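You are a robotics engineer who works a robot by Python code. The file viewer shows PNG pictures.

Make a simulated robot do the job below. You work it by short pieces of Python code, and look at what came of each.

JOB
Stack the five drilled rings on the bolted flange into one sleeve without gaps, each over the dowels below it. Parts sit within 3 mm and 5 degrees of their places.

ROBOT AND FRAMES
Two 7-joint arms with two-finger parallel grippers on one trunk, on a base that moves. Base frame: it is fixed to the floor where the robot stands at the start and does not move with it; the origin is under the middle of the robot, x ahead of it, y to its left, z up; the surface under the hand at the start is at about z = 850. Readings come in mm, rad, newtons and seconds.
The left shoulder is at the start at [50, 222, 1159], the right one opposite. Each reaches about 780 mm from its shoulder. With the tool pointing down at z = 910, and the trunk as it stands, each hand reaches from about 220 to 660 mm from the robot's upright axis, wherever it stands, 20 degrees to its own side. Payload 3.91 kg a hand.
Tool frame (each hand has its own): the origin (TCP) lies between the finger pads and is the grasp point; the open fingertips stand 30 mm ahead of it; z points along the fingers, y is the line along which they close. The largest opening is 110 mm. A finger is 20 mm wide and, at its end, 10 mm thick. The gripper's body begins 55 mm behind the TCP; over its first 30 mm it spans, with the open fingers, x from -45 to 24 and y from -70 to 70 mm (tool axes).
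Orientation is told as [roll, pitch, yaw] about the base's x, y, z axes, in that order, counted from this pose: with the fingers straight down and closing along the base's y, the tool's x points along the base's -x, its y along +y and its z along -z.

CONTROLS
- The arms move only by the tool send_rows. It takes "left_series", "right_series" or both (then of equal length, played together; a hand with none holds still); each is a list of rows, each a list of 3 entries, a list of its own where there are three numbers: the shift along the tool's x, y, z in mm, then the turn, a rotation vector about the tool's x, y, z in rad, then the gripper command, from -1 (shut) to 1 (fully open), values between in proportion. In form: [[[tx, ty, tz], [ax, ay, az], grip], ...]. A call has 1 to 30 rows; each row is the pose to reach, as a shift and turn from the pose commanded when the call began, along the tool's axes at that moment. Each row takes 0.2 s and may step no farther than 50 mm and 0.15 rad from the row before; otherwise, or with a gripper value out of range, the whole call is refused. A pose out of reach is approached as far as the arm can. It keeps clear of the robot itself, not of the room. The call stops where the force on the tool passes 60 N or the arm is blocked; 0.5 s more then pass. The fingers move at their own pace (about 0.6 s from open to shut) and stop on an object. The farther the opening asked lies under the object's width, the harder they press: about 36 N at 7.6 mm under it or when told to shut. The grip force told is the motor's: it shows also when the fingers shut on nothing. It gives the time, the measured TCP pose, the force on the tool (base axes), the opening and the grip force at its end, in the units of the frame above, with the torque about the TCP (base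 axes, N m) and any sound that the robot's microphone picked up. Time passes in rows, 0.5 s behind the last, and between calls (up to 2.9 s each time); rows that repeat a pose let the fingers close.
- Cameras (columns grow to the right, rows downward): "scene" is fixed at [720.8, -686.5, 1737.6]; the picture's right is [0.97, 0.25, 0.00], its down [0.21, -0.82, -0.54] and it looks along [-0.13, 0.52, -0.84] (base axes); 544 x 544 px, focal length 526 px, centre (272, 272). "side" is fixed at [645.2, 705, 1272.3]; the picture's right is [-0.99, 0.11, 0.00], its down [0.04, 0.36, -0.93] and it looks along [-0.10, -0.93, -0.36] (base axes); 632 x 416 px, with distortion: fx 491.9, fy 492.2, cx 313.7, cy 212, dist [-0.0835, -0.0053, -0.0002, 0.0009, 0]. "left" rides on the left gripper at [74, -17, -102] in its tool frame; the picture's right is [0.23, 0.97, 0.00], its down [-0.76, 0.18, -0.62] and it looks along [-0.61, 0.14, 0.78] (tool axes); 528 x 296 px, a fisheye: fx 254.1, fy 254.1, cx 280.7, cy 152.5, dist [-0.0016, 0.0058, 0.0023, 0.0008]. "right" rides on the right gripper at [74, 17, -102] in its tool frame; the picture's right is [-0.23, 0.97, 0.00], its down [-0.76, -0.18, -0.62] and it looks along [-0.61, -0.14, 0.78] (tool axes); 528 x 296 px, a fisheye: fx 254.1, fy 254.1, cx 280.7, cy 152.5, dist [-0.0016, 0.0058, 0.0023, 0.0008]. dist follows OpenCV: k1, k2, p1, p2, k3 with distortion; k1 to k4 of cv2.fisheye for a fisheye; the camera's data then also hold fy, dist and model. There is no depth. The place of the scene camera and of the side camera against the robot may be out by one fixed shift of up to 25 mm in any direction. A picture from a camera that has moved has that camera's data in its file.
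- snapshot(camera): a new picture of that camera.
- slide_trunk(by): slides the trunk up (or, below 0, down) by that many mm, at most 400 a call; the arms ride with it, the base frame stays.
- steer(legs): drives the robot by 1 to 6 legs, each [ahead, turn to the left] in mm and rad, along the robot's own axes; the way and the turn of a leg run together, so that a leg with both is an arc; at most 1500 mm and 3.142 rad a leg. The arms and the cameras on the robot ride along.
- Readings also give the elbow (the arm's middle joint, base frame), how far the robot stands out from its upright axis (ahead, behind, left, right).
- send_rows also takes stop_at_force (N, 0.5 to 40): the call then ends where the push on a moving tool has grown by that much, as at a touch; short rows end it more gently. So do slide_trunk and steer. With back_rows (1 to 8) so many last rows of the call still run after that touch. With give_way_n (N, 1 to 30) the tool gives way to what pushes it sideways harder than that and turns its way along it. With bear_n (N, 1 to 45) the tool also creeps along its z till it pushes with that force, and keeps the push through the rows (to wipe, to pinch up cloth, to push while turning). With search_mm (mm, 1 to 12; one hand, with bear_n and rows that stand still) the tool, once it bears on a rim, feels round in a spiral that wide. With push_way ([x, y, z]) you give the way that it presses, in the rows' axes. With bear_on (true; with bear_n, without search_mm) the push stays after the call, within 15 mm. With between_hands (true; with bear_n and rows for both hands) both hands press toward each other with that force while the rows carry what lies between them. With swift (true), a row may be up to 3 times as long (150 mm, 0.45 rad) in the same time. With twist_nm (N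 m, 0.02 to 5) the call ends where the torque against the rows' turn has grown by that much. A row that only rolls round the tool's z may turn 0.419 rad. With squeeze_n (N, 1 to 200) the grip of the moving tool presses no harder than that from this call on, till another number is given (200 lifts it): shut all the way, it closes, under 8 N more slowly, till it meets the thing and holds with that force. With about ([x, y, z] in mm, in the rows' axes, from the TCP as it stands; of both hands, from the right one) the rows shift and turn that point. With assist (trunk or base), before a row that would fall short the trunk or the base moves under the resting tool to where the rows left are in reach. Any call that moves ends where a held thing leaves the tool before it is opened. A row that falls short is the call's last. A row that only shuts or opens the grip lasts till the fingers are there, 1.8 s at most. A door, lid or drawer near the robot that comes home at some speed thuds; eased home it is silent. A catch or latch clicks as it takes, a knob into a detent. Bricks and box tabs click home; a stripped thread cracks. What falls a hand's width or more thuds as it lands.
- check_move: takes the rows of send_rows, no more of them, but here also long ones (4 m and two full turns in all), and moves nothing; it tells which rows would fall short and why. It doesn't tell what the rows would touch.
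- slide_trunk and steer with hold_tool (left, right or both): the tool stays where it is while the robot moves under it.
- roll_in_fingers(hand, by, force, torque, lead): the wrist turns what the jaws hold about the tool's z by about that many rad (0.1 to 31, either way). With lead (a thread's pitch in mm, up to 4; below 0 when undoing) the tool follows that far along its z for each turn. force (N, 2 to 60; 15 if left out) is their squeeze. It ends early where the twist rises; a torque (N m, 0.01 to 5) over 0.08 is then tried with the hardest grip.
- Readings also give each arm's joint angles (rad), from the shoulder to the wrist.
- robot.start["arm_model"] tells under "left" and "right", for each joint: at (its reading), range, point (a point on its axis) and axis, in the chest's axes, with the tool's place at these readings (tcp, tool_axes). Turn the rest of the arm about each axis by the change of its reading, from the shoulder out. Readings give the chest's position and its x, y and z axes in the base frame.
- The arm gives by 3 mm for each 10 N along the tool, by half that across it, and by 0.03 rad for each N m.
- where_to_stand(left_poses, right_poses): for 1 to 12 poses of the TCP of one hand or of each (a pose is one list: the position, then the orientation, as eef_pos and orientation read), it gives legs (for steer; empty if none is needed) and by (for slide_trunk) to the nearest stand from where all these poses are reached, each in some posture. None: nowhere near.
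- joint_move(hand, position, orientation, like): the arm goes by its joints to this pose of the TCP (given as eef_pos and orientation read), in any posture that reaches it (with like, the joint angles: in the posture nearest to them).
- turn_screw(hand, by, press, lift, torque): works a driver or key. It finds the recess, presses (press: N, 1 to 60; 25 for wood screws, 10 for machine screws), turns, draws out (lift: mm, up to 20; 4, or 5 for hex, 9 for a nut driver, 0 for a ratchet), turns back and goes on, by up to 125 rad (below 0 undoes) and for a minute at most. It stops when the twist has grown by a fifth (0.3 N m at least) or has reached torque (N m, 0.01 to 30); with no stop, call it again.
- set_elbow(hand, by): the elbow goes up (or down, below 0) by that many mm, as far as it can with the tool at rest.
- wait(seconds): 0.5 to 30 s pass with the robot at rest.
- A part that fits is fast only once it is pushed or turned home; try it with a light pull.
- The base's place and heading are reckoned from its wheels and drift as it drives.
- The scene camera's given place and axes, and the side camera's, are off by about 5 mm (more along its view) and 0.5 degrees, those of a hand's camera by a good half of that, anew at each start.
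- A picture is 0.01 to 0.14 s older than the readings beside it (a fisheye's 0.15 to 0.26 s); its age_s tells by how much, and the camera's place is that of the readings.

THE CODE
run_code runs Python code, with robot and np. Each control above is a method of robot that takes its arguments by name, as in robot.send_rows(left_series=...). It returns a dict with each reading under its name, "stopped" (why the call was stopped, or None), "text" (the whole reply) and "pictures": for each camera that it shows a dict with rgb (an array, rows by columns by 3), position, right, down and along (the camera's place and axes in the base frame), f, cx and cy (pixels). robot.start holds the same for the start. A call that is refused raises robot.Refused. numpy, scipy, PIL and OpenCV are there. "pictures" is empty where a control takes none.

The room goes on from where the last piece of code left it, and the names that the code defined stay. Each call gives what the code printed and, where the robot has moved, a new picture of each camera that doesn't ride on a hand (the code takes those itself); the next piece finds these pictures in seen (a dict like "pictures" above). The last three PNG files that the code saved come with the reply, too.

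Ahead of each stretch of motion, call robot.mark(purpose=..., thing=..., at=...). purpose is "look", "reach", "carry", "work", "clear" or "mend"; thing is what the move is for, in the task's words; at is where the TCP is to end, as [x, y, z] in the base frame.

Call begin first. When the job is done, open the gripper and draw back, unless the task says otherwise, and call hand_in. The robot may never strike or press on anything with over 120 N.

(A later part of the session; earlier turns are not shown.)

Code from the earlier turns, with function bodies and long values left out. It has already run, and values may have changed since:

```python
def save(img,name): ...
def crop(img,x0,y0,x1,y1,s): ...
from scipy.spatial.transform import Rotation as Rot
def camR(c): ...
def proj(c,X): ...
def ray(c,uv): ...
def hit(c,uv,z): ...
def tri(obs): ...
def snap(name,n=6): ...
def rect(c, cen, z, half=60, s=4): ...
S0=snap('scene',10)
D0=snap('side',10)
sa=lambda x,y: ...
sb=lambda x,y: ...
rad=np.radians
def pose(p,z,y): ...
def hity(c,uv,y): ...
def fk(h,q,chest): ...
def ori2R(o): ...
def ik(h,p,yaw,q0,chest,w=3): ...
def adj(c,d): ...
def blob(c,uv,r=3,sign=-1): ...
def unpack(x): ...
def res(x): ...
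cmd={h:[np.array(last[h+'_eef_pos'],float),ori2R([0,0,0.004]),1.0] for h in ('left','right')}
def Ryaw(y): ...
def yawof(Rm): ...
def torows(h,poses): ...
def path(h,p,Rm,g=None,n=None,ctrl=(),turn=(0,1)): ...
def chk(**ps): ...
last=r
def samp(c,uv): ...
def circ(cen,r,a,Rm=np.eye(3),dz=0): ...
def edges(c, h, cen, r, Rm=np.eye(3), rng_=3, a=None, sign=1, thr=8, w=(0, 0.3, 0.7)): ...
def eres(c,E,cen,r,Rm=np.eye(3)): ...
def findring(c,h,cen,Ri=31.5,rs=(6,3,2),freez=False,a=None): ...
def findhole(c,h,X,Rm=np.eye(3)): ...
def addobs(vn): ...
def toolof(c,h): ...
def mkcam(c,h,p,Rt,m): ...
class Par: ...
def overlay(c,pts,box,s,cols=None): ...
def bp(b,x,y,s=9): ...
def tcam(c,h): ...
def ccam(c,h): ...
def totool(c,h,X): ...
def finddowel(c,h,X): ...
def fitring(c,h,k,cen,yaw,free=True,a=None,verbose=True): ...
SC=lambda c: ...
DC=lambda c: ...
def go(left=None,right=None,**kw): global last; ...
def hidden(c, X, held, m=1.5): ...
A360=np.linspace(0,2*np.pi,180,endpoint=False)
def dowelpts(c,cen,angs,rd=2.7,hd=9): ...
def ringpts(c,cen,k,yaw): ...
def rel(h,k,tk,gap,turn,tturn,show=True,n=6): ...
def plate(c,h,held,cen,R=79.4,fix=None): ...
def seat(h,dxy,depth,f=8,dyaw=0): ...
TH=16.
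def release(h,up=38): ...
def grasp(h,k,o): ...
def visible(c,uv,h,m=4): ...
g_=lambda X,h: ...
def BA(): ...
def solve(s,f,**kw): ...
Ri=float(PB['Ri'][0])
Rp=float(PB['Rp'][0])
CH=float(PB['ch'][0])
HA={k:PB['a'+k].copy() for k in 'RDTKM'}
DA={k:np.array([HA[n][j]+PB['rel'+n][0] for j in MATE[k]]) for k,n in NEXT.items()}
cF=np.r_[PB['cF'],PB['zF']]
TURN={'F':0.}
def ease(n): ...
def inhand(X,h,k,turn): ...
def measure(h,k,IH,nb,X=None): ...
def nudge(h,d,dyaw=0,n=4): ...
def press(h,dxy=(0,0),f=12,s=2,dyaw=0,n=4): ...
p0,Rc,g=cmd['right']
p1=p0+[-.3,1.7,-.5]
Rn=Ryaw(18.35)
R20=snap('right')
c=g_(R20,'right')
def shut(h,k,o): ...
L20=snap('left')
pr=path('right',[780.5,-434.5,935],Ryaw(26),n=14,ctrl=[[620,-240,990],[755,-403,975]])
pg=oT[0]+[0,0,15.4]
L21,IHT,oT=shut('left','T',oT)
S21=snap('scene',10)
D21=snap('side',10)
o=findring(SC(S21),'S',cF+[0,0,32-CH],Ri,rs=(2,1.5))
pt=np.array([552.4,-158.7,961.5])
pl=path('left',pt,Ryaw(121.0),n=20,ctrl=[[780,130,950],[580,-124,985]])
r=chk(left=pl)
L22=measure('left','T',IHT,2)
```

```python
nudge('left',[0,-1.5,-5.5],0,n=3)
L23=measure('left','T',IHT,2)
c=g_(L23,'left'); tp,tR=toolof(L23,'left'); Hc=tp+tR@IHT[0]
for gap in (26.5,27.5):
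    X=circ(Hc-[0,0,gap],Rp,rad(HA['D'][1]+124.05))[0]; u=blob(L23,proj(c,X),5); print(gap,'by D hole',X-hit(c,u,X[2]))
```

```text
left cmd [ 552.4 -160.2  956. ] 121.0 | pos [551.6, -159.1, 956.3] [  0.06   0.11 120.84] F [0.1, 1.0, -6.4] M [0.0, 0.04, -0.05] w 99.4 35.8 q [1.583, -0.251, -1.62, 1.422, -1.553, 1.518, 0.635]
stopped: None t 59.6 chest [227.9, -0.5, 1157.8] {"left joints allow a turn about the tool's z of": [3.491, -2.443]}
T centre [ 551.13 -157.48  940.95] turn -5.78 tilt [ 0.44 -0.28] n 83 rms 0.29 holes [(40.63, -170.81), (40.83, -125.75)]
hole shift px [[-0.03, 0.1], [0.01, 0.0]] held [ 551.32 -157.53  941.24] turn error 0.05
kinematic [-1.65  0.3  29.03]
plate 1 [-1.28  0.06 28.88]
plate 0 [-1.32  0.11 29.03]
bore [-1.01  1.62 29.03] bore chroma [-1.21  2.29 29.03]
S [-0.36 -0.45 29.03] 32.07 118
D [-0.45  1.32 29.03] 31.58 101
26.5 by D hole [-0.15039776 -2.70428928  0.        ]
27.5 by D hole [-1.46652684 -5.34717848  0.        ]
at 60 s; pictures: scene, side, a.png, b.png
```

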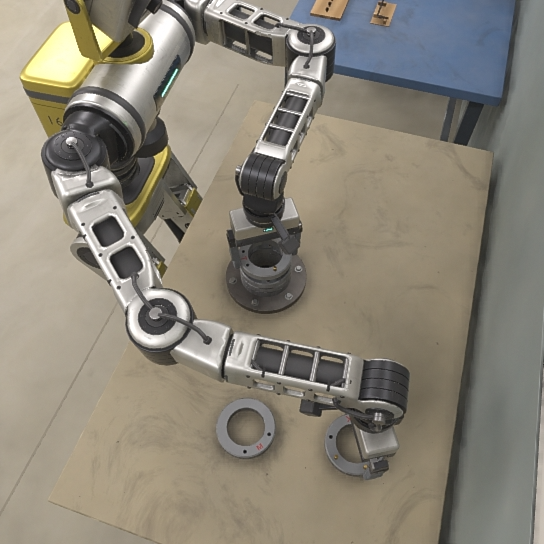

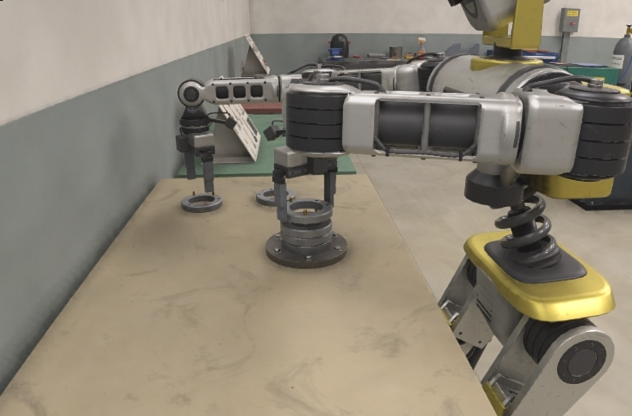

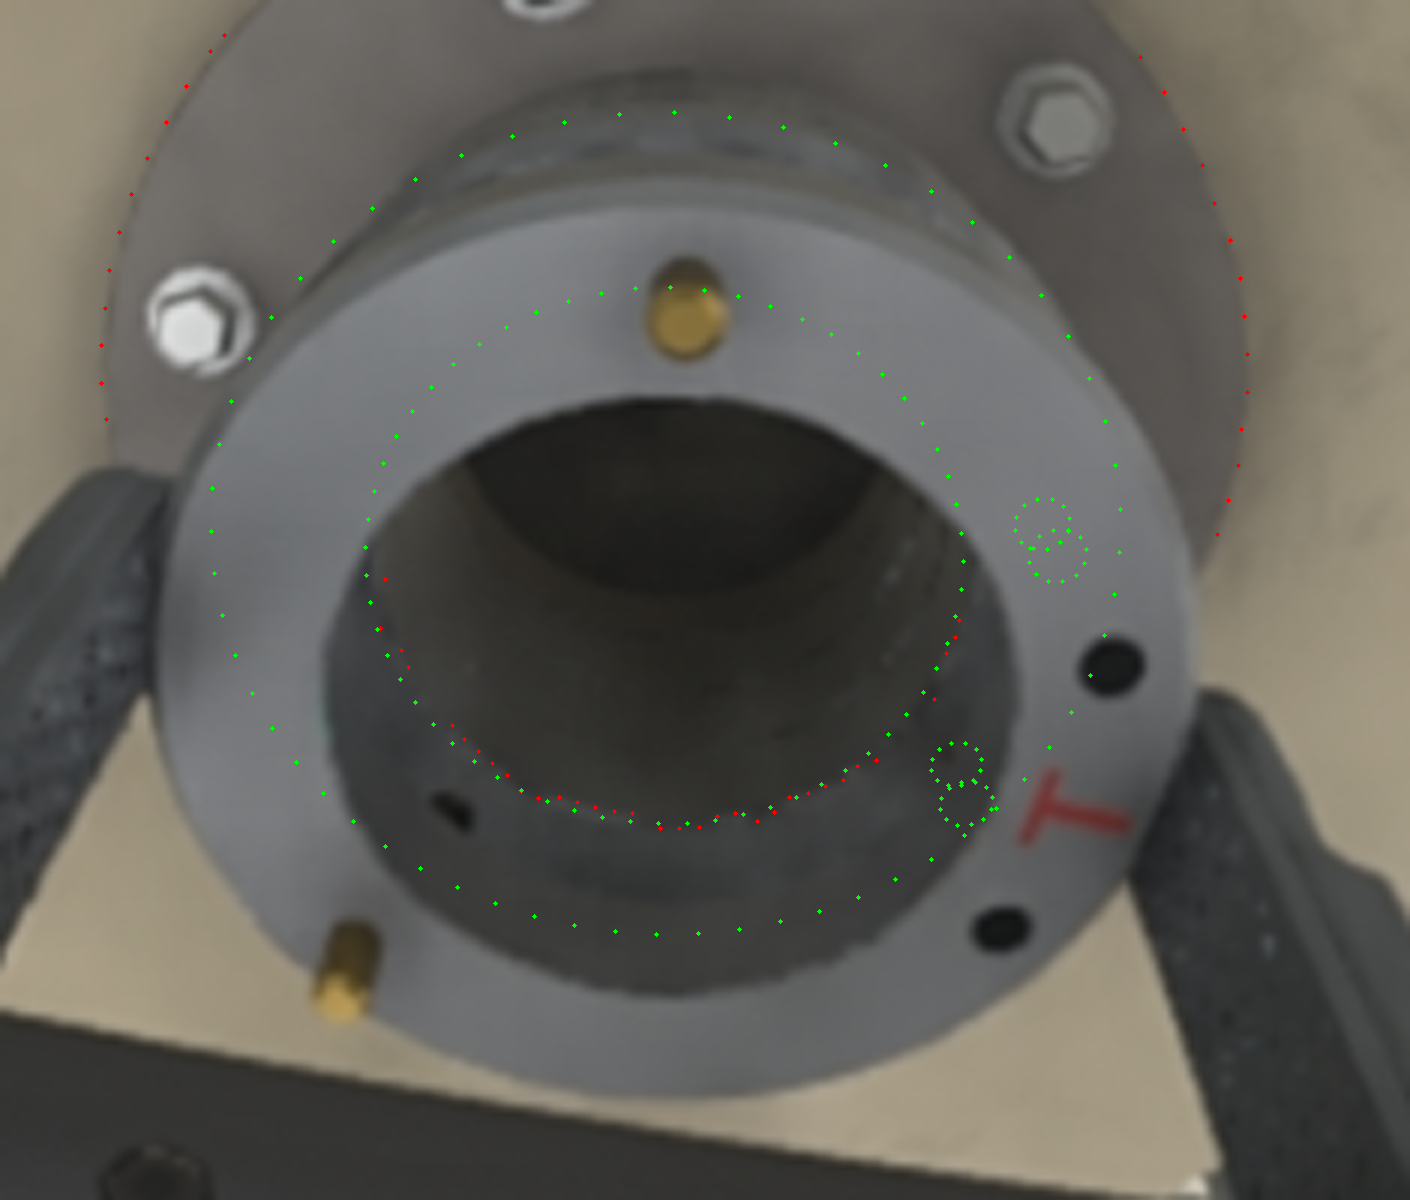

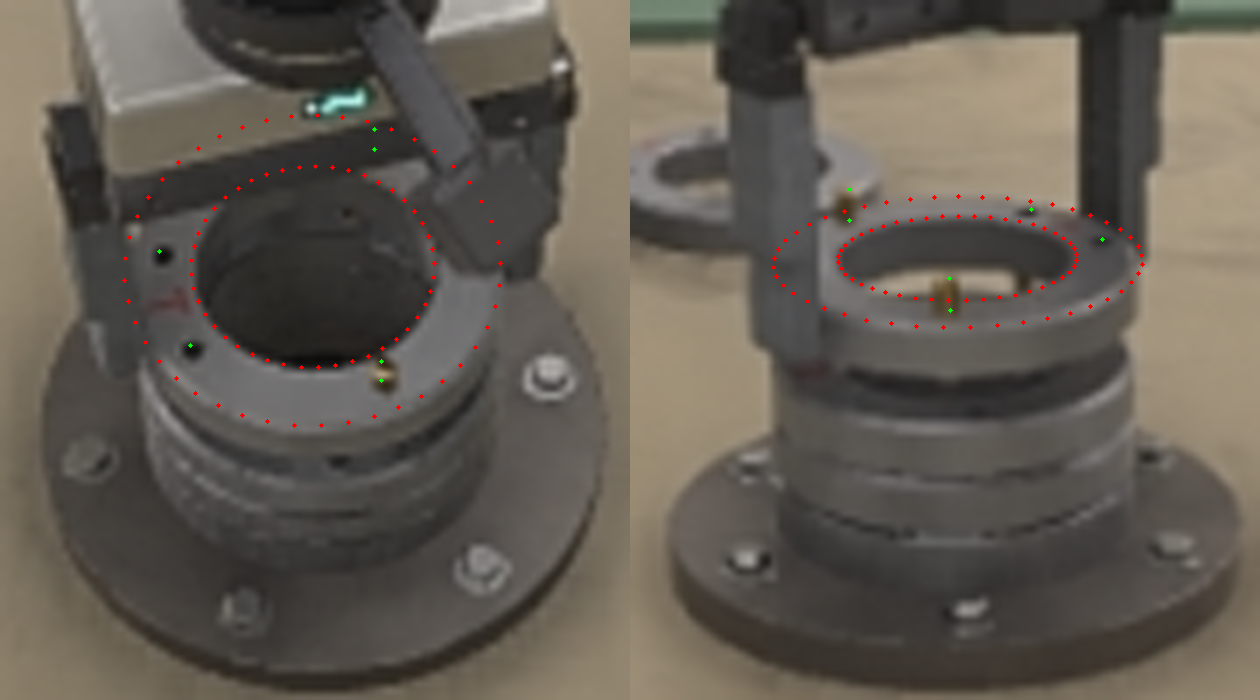

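```python
S23=snap('scene',10); cS=SC(S23); c21=SC(S21); tg=cF+[0,0,32]
dw=[hit(c21,finddowel(c21,'S',X)[0],X[2]+5.8)-X for X in circ(tg,Rp,rad(DA['D']+TURN['D']))]; print('D dowels',np.round(dw,2))
dh=[hit(c21,blob(S21,proj(c21,X)),X[2])-X for X in circ(tg,Rp,rad(HA['D']+TURN['D']))]; print('D holes',np.round(dh,2))
for gap in (27.5,28.5):
    print(gap,'T holes',np.round([hit(cS,blob(S23,proj(cS,X)),X[2])-X for X in circ(tg+[0,0,gap],Rp,rad(HA['T'][::-1]+TURN['T']))],2))
c=g_(L22,'left'); tp,tR=toolof(L22,'left'); Hc=tp+tR@IHT[0]
for gap in (32.3,33.3):
    X=circ(Hc-[0,0,gap],Rp,rad(HA['D'][1]+124.05))[0]; u=blob(L22,[165+461/6-.4,801/6-.4],6); print(gap,'L22 by D hole',X-hit(c,u,X[2]))
L24=measure('left','T',IHT,2)
```

```text
D dowels [[ 0.95 -2.12  5.8 ]
 [ 0.5  -2.74  5.8 ]]
D holes [[ 0.4  -0.86  0.  ]
 [-0.29 -0.75  0.  ]]
27.5 T holes [[-1.03  0.07  0.  ]
 [-0.54 -0.06  0.  ]]
28.5 T holes [[-0.81 -0.55  0.  ]
 [-0.29 -0.71  0.  ]]
32.3 L22 by D hole [0.59837053 1.60981681 0.        ]
33.3 L22 by D hole [0.93449589 0.98684637 0.        ]
T centre [ 551.12 -157.47  940.94] turn -5.79 tilt [ 0.48 -0.26] n 84 rms 0.3 holes [(40.63, -170.81), (40.84, -125.74)]
hole shift px [[-0.03, 0.1], [0.01, 0.0]] held [ 551.32 -157.53  941.24] turn error 0.05
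kinematic [-1.65  0.3  29.03]
plate 1 [-1.27  0.05 28.84]
plate 0 [-1.31  0.11 29.03]
bore [-1.03  1.61 29.03] bore chroma [-1.28  2.19 29.03]
S [-0.36 -0.46 29.03] 32.07 119
D [-0.45  1.33 29.03] 31.59 101
at 60 s; pictures: a.png, b.png
```

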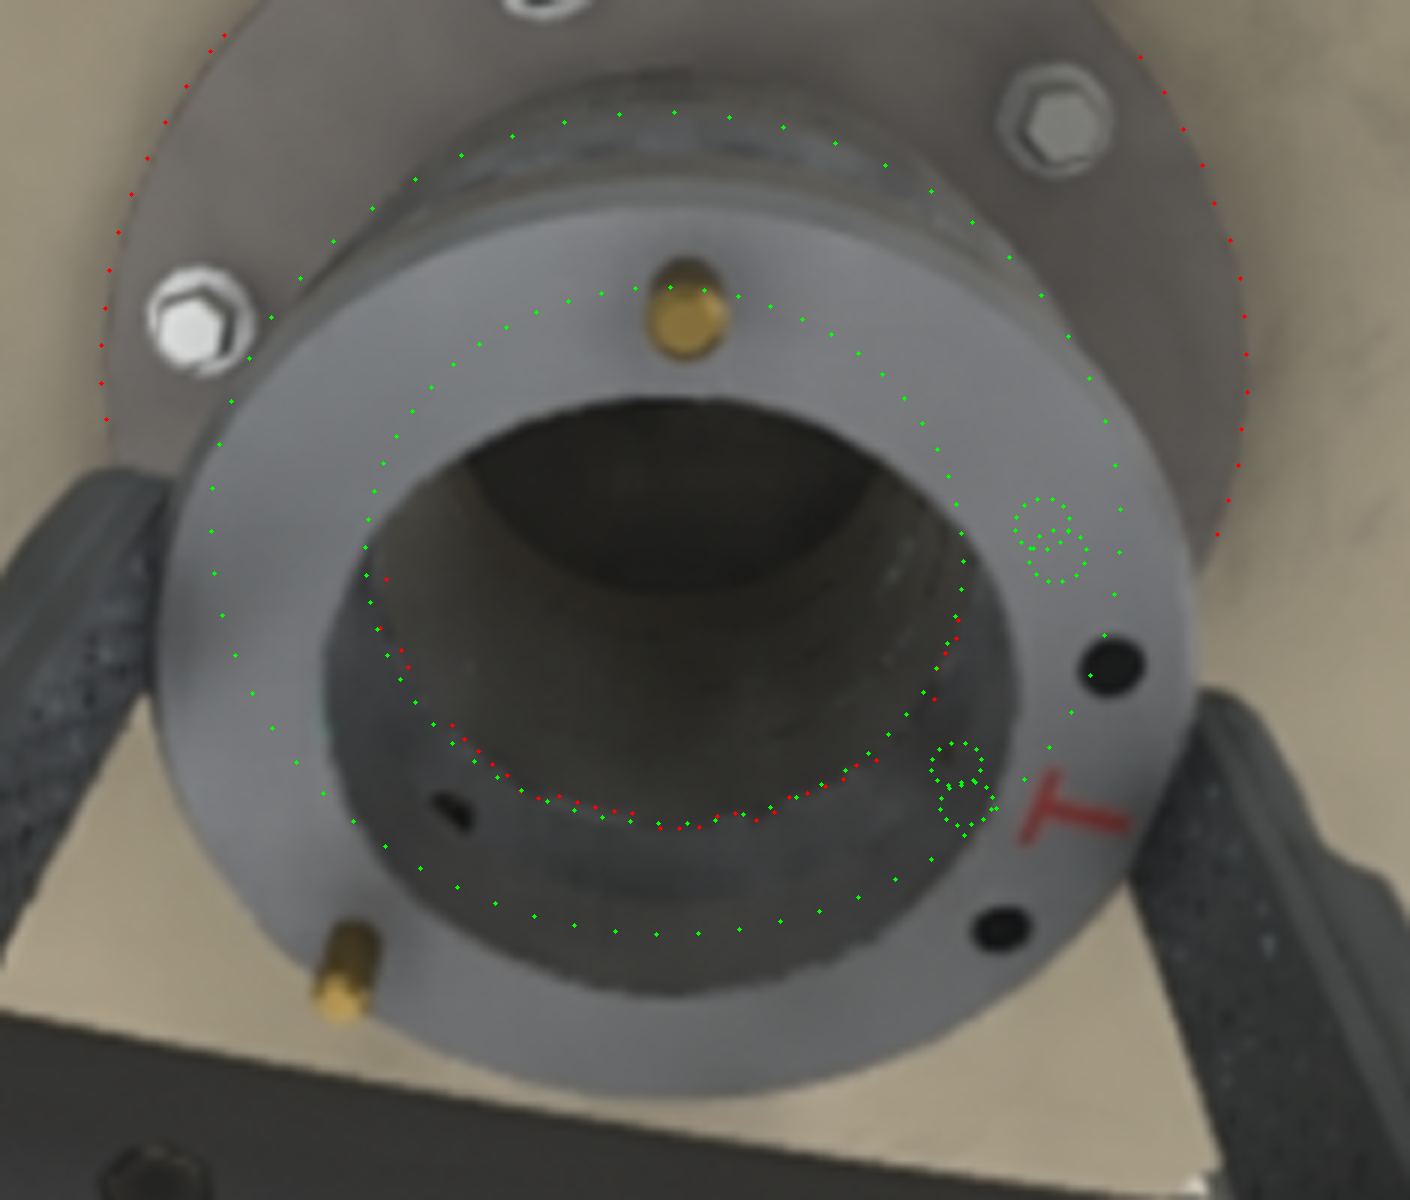

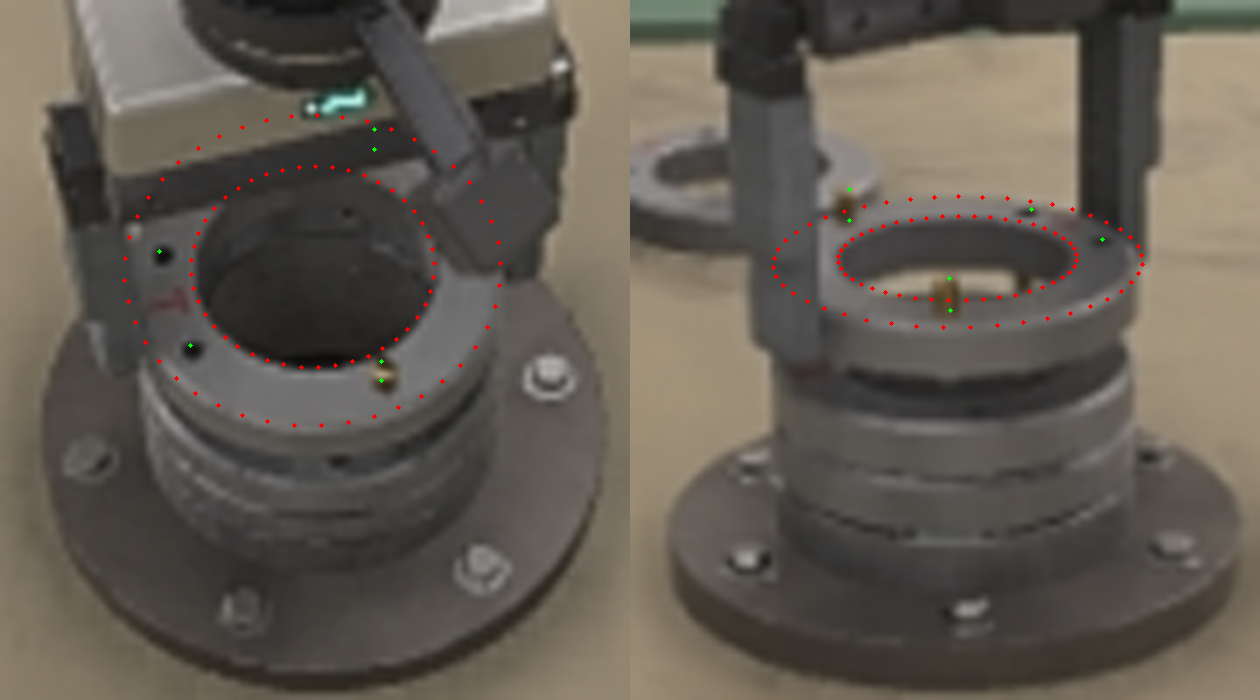

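```python
def seat(h,dxy,depth,f=11,dyaw=0):
    p0,Rc,g=cmd[h]; n=int(np.ceil(depth/2.)); Rn=Rot.from_rotvec([0,0,rad(dyaw)]).as_matrix()@Rc
    z0=last[h+'_eef_pos'][2]
    r=go(**{h:[(p0+[dxy[0],dxy[1],-depth*(i+1)/n],Rn,g) for i in range(n)]},stop_at_force=f); dz=z0-r[h+'_eef_pos'][2]; print('sank',round(dz,1))
    if r['stopped']: cmd[h]=[p0+[dxy[0],dxy[1],-dz],Rn,g]
    return dz
robot.mark(purpose='work',thing='drilled ring T',at=[553,-158,944])
seat('left',(.8,-.5),16)
L25=measure('left','T',IHT,2)
```

```text
left cmd [ 553.2 -160.7  940. ] 121.0 | pos [552.5, -157.8, 943.2] [  0.     0.17 120.49] F [1.6, 0.8, 5.0] M [0.04, 0.26, -0.01] w 99.4 36.4 q [1.562, -0.255, -1.642, 1.414, -1.571, 1.497, 0.625]
stopped: None t 61.5 chest [227.6, -0.1, 1158.0] {"left joints allow a turn about the tool's z of": [3.491, -2.269]}
sank 13.1
T centre [ 552.87 -157.97  928.2 ] turn -6.03 tilt [ 0.11 -0.17] n 82 rms 0.26 holes [(40.81, -171.18), (40.87, -126.19)]
hole shift px [[-0.03, 0.15], [-0.05, 0.04]] held [ 553.1  -158.04  928.77] turn error -0.1
kinematic [ 0.12 -0.21 16.55]
plate 1 [-0.19 -0.55 15.76]
plate 0 [-0.4  -0.3  16.55]
bore [ 0.12 -0.21 16.55] bore chroma [ 0.12 -0.21 16.55]
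S [ 0.61 -1.16 16.55] 31.67 123
D [ 0.14  0.08 16.55] 30.99 101
at 62 s; pictures: scene, side, a.png, b.png
```

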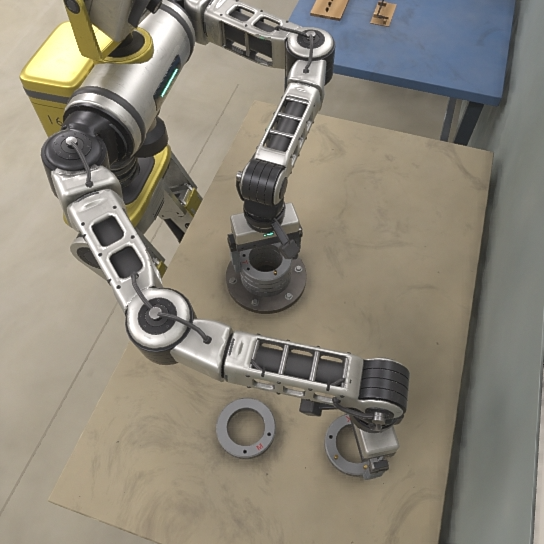

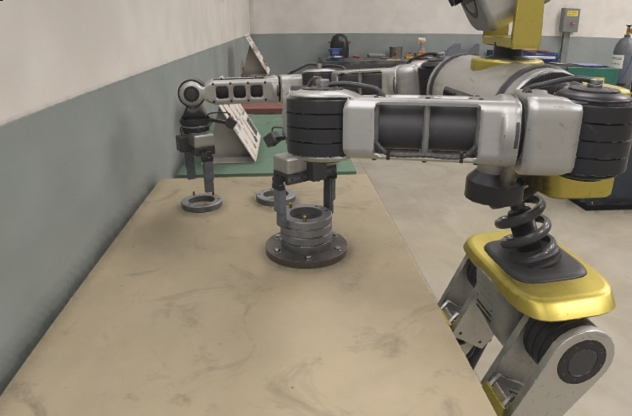

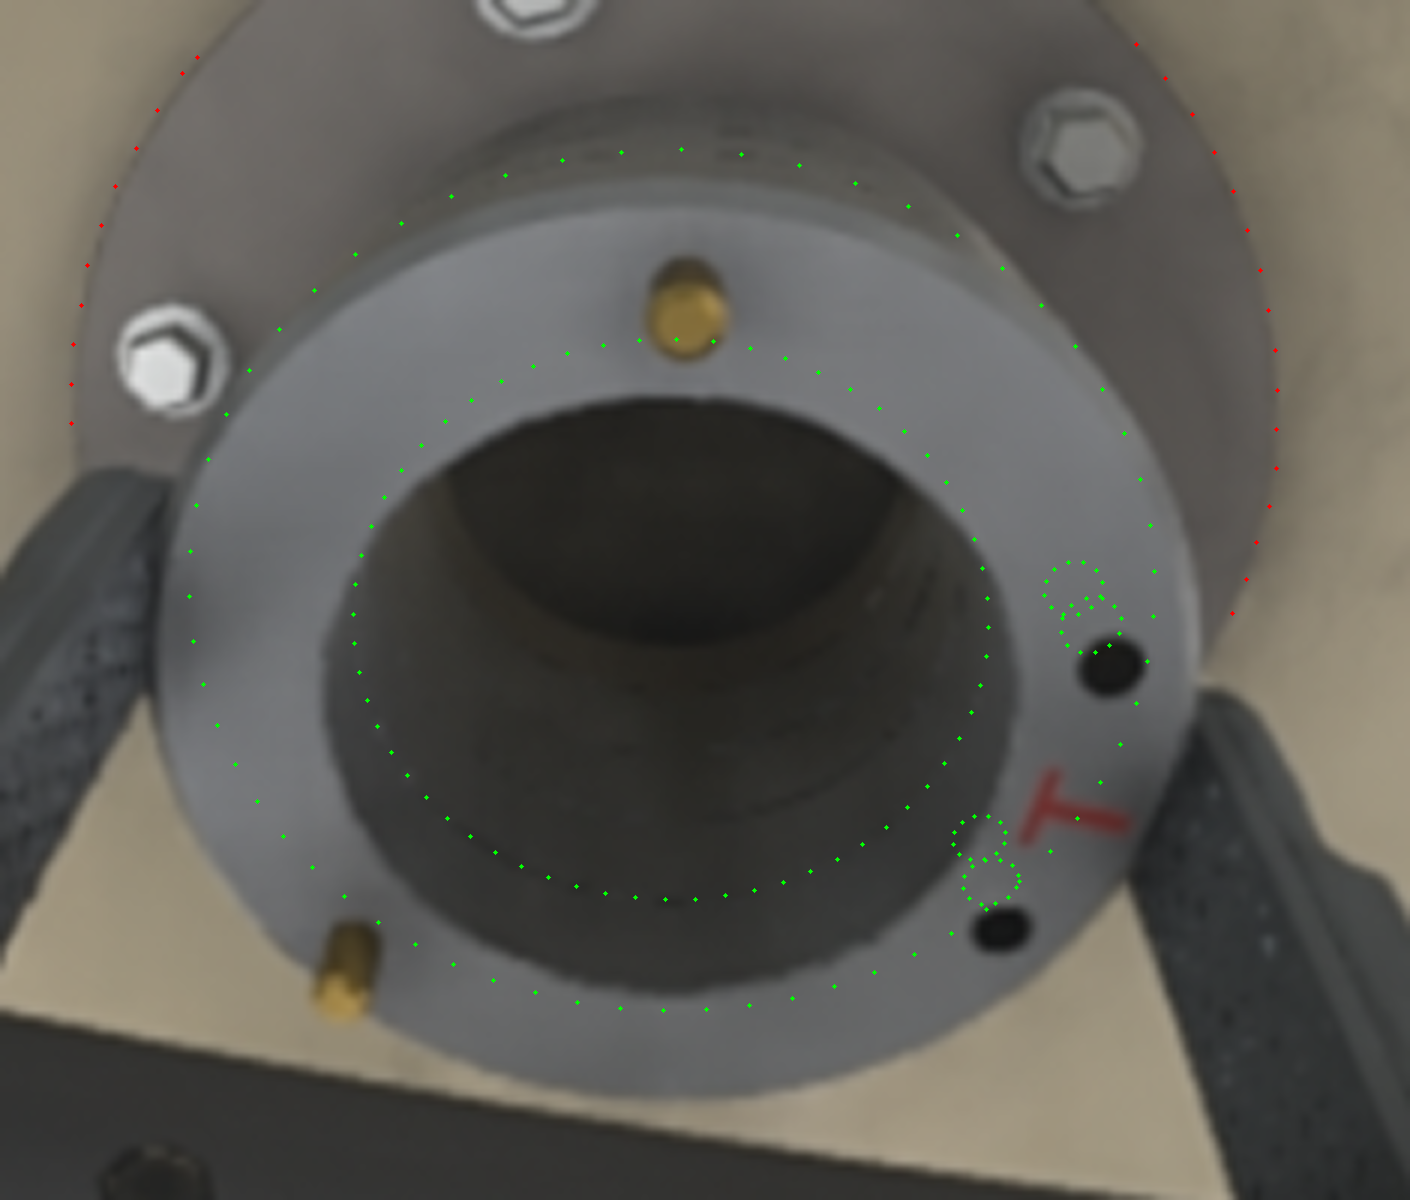

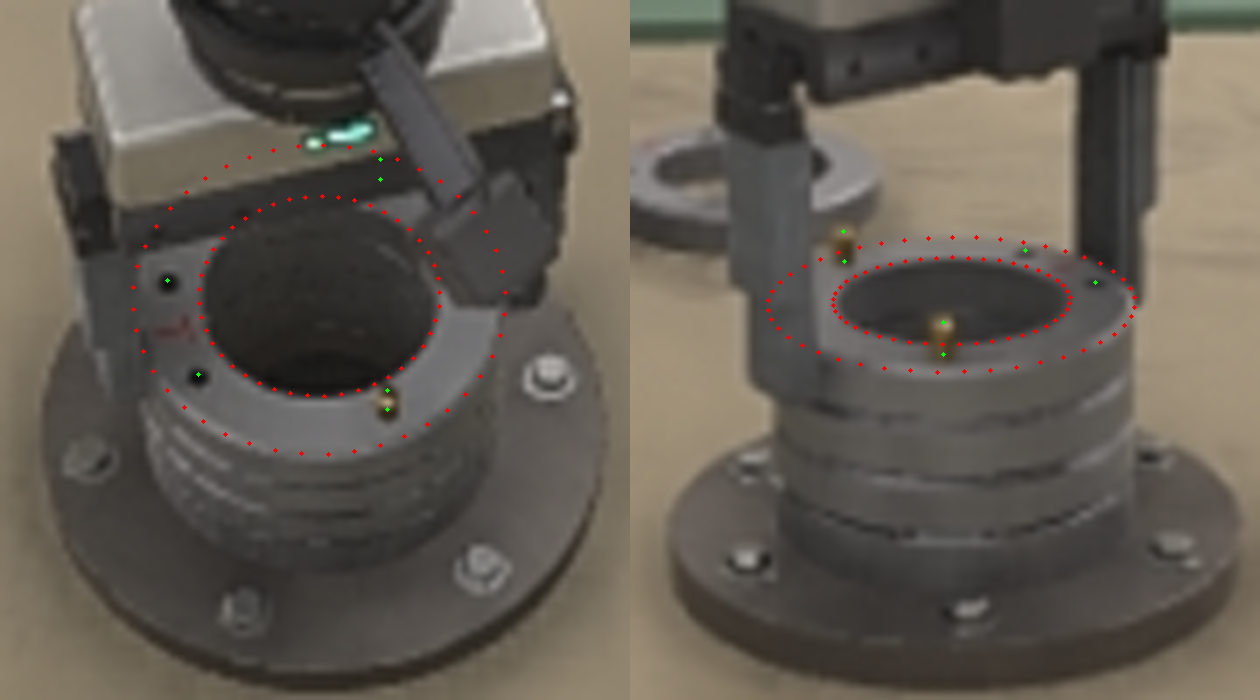

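```python
R25=snap('right'); oK=fitring(ccam(R25,'right'),'right','K',[781,-434.5,866.5],0)
p0,Rc,g=cmd['left']; p1=p0+[0,0,1.3]
robot.mark(purpose='clear',thing='drilled ring T',at=[520,90,1120])
rows=[(p1,Rc,1.)]; keep=list(cmd['left']); cmd['left']=[p1,Rc,1.]
rows+=path('left',[520,90,1120],Ryaw(121),n=13,ctrl=[p1+[0,0,40],p1+[0,0,90],[545,-90,1100]]); cmd['left']=keep
print([x[0].round(1).tolist() for x in rows[:6]]); r=chk(left=rows); assert 'fall short' not in r['text']
go(left=rows)
S26=snap('scene',10); D26=snap('side',10)
robot.mark(purpose='reach',thing='drilled ring K',at=[781,-434,881])
pg=oK[0]+[0,0,15.2]; go(right=path('right',pg,cmd['right'][1],n=6,ctrl=[[pg[0],pg[1],915]]))
R26,IHK,oK=shut('right','K',oK)
def top(k,nb,S_,D_):
    tg=cF+[0,0,TH*nb]; cS=SC(S_); o=findring(cS,'S',tg-[0,0,CH],Ri,rs=(2,1.5)); print(k,'by scene',(o[0]-tg).round(2),o[1],len(o[2]))
    print(' holes',np.round([hit(cS,blob(S_,proj(cS,X)),X[2])-X for X in circ(tg,Rp,rad(HA[k]+TURN[k]))],2).tolist())
    o=findring(DC(D_),'D',tg-[0,0,CH],Ri,rs=(2,1.5),a=A360[np.sin(A360)<.2]); print(' by side',(o[0]-tg).round(2),o[1],len(o[2]))
    save(np.hstack([crop(S_['rgb'],220,215,310,315,7),crop(D_['rgb'],260,170,350,270,7)]),'b.png')
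top('F',0,S0,D0) if 'F' in HA else None
top('T',3,S26,D26)
```

```text
K centre [ 780.36 -435.47  866.78] turn -0.36 tilt [-0.1   0.12] n 87 rms 0.23 holes [(40.83, -179.12), (41.16, 50.43)]
[[553.2, -160.7, 941.3], [553.2, -160.6, 951.2], [553.1, -159.8, 966.3], [552.7, -156.4, 985.4], [551.7, -148.7, 1005.7], [550.1, -135.2, 1026.9]]
every row is in reach
Traceback (most recent call last):
  File "code44", line 8, in <module>
    go(left=rows)
    ~~^^^^^^^^^^^
  File "code23", line 7, in go
    r=robot.send_rows(**{h+'_series':torows(h,v) for h,v in ps.items()},**kw); last=r
Refused: row 10 steps farther than a row can; nothing moved
at 62 s; pictures: scene, side
```

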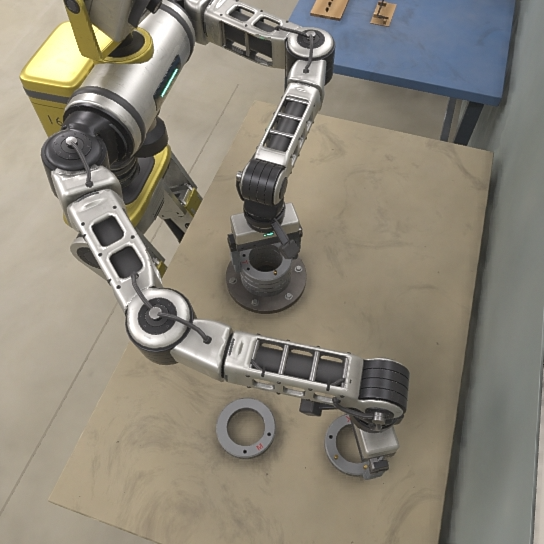

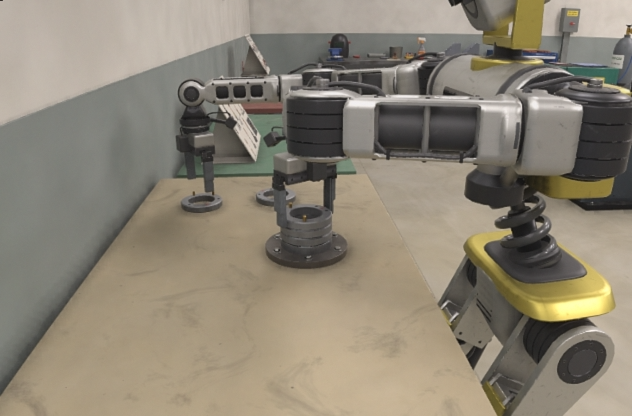

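```python
p0,Rc,g=cmd['left']
robot.mark(purpose='clear',thing='drilled ring T',at=[520,90,1120])
rows=[(p0,Rc,1.)]+[(a,b,1.) for a,b,_ in path('left',[520,90,1120],Ryaw(121),ctrl=[p0+[0,0,45],p0+[0,0,110],[538,-40,1100]])]
print(len(rows),[x[0].round(1).tolist() for x in rows[:6]])
go(left=rows)
S26=snap('scene',10); D26=snap('side',10)
robot.mark(purpose='reach',thing='drilled ring K',at=[781,-434,881])
pg=oK[0]+[0,0,15.2]; go(right=path('right',pg,cmd['right'][1],n=6,ctrl=[[pg[0],pg[1],915]]))
R26,IHK,oK=shut('right','K',oK)
def top(k,nb,S_,D_):
    tg=cF+[0,0,TH*nb]; cS=SC(S_); o=findring(cS,'S',tg-[0,0,CH],Ri,rs=(2,1.5)); print(k,'by scene',(o[0]-tg).round(2),o[1],len(o[2]))
    if k in HA: print(' holes',np.round([hit(cS,blob(S_,proj(cS,X)),X[2])-X for X in circ(tg,Rp,rad(HA[k]+TURN[k]))],2).tolist())
    o=findring(DC(D_),'D',tg-[0,0,CH],Ri,rs=(2,1.5),a=A360[np.sin(A360)<.2]); print(' by side',(o[0]-tg).round(2),o[1],len(o[2]))
    save(np.hstack([crop(S_['rgb'],220,215,310,315,7),crop(D_['rgb'],260,170,350,270,7)]),'b.png')
top('F',0,S0,D0); top('T',3,S26,D26)
```

```text
17 [[553.2, -160.7, 940.0], [553.2, -160.7, 948.4], [553.1, -160.1, 960.7], [552.8, -157.8, 977.3], [552.1, -152.2, 995.2], [550.9, -142.6, 1013.3]]
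left cmd [ 520.   90. 1120.] 121.0 | pos [521.1, 93.7, 1120.4] [  0.     0.06 120.38] F [0.1, 0.3, -0.2] M [0.01, -0.02, -0.02] w 109.9 0.0 q [1.911, 0.599, -1.342, 2.142, -1.101, 1.754, 0.576]
stopped: None t 66.0 chest [227.6, -0.3, 1157.9] {"left joints allow a turn about the tool's z of": [3.665, -3.142]}
right cmd [ 780.4 -435.5  882. ] 26.0 | pos [780.5, -436.7, 881.5] [ 0.17 -0.23 26.07] F [0.6, 0.4, 0.0] M [0.0, 0.03, -0.01] w 109.8 0.2 q [1.312, 0.798, -1.363, 0.819, 1.429, -1.463, -0.445]
stopped: None t 67.7 chest [227.6, -0.3, 1157.9] {"right joints allow a turn about the tool's z of": [3.491, -2.443]}
K centre [ 780.81 -434.62  866.23] turn -0.31 tilt [0.05 0.24] n 87 rms 0.24 holes [(40.82, -179.14), (40.9, 50.62)]
left to go [ 0.45  0.84 -0.56]
right cmd [ 780.4 -435.5  882. ] 26.0 | pos [780.4, -436.6, 881.4] [ 0.17 -0.23 26.07] F [-0.7, -0.5, 0.1] M [0.0, 0.01, -0.01] w 99.5 35.9 q [1.312, 0.798, -1.363, 0.819, 1.429, -1.463, -0.445]
stopped: None t 68.6 chest [227.6, -0.3, 1157.9] {'left_mean force': [0.05, 0.25, -0.06], 'right_mean force': [0.14, 0.13, 0.49], "right joints allow a turn about the tool's z of": [3.491, -2.443]}
K centre [ 780.48 -435.35  867.08] turn -0.04 tilt [0.22 0.27] n 84 rms 0.28 holes [(40.81, -178.81), (40.95, 50.77)]
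in hand (array([-0.50515648,  0.00794232, 15.48830637]), np.float64(-26.290747158846916))
K centre [ 780.79 -435.24  866.56] turn -0.27 tilt [0.13 0.35] n 86 rms 0.29 holes [(40.79, -179.07), (40.77, 50.64)]
F by scene [-0.06  0.06 -0.69] 31.794385653830467 90
 by side [-0.11  0.35 -0.69] 31.847685002062992 101
T by scene [ 0.48 -1.02 -0.69] 31.749447815584904 90
 holes [[0.51, -0.91, 0.0], [0.25, -0.87, 0.0]]
 by side [ 0.36 -0.3  -0.69] 31.757071434214 101
at 69 s; pictures: scene, side, a.png, b.png
```

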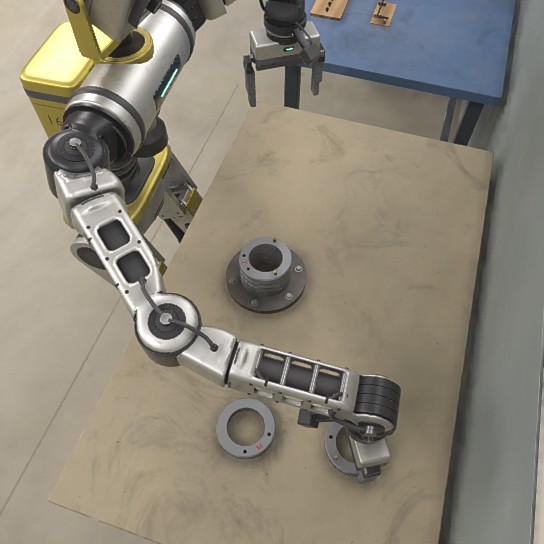

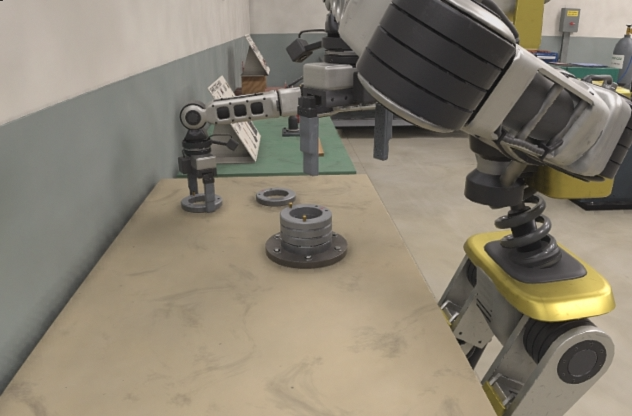

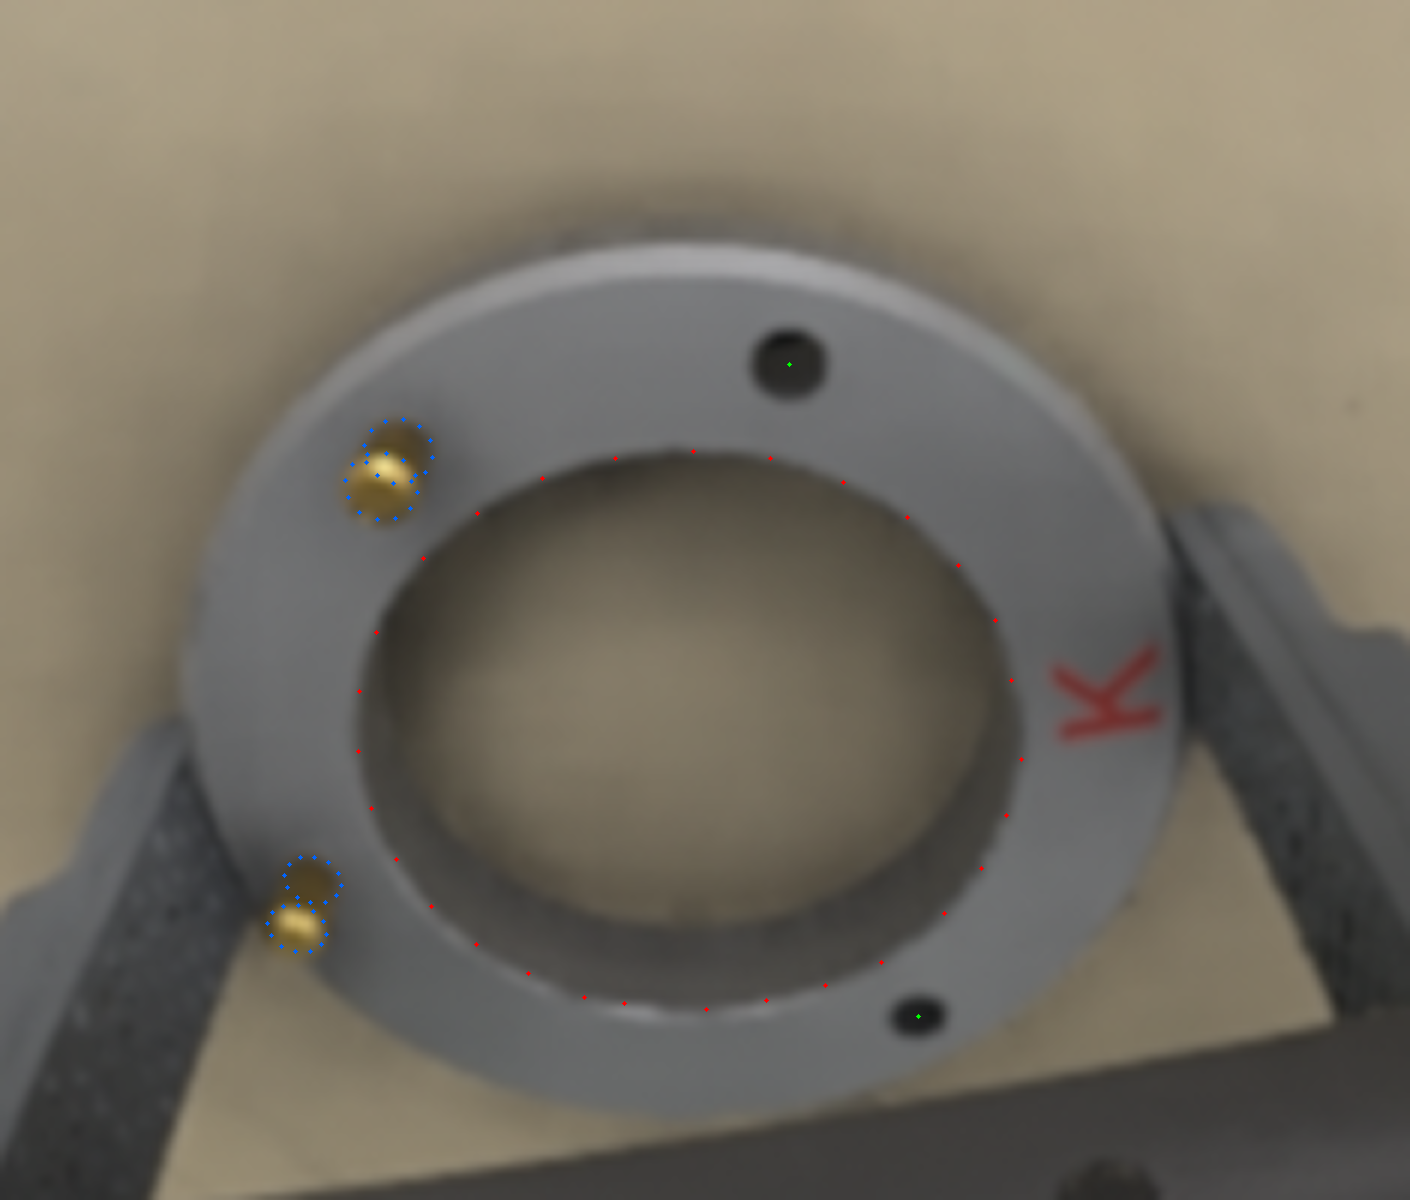

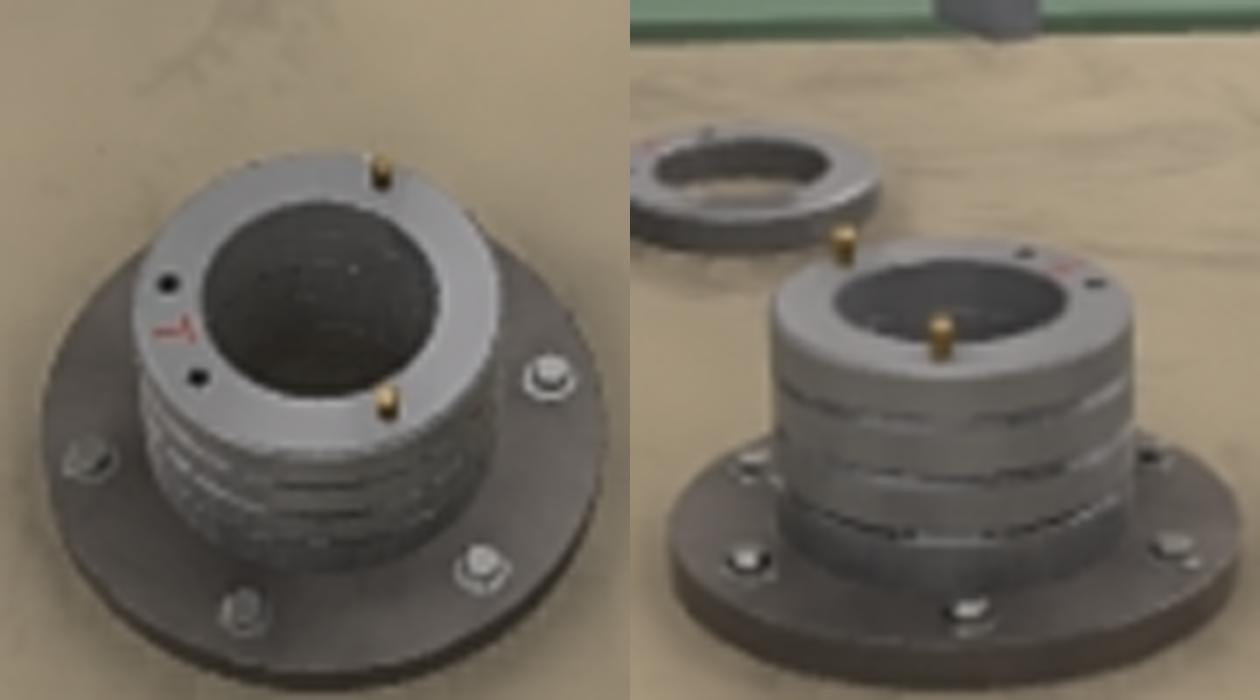

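```python
pt=np.array([552.4,-158.0,974.5])
pr=path('right',pt,Ryaw(-73.65),n=22,ctrl=[[775,-428,970],[580,-192,1005]],turn=(.03,.99)); print([x[0].round().tolist() for x in pr]); r=chk(right=pr)
assert 'fall short' not in r['text']
robot.mark(purpose='carry',thing='drilled ring K',at=[553,-158,960])
go(right=pr)
R27=measure('right','K',IHK,3)
```

```text
[[779.0, -434.0, 890.0], [777.0, -431.0, 899.0], [771.0, -424.0, 911.0], [762.0, -413.0, 923.0], [750.0, -398.0, 935.0], [735.0, -380.0, 946.0], [718.0, -359.0, 956.0], [700.0, -337.0, 964.0], [681.0, -314.0, 971.0], [662.0, -291.0, 976.0], [642.0, -267.0, 981.0], [623.0, -244.0, 984.0], [606.0, -223.0, 985.0], [590.0, -203.0, 985.0], [576.0, -187.0, 984.0], [567.0, -176.0, 982.0], [561.0, -168.0, 980.0], [557.0, -163.0, 978.0], [554.0, -160.0, 976.0], [553.0, -159.0, 975.0], [552.0, -158.0, 975.0], [552.0, -158.0, 974.0]]
every row is in reach
right cmd [ 552.4 -158.   974.5] -73.65 | pos [552.6, -159.0, 973.2] [  0.23  -0.11 -73.34] F [-0.8, 0.3, -5.1] M [-0.01, 0.03, 0.02] w 99.5 35.9 q [1.384, 0.864, -1.339, 2.278, 1.532, -1.717, 2.683]
stopped: None t 73.1 chest [226.8, 0.1, 1156.2] {"right joints allow a turn about the tool's z of": [0.349, -5.585]}
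K centre [ 553.19 -159.13  959.11] turn -99.62 tilt [0.26 0.4 ] n 84 rms 0.27 holes [(41.07, 81.48), (40.67, -48.31)]
hole shift px [[0.02, 0.14], [0.01, 0.02]] held [ 553.31 -158.86  958.86] turn error 0.13
kinematic [ 0.34 -1.03 30.65]
plate 1 [ 0.68 -2.35 30.98]
plate 0 [ 0.68 -2.21 30.65]
bore [ 1.2  -0.71 30.65] bore chroma [ 1.91 -1.53 30.65]
S [ 0.67 -0.52 30.65] 31.84 145
D [ 0.08  0.46 30.65] 31.67 91
at 73 s; pictures: scene, side, a.png, b.png
```

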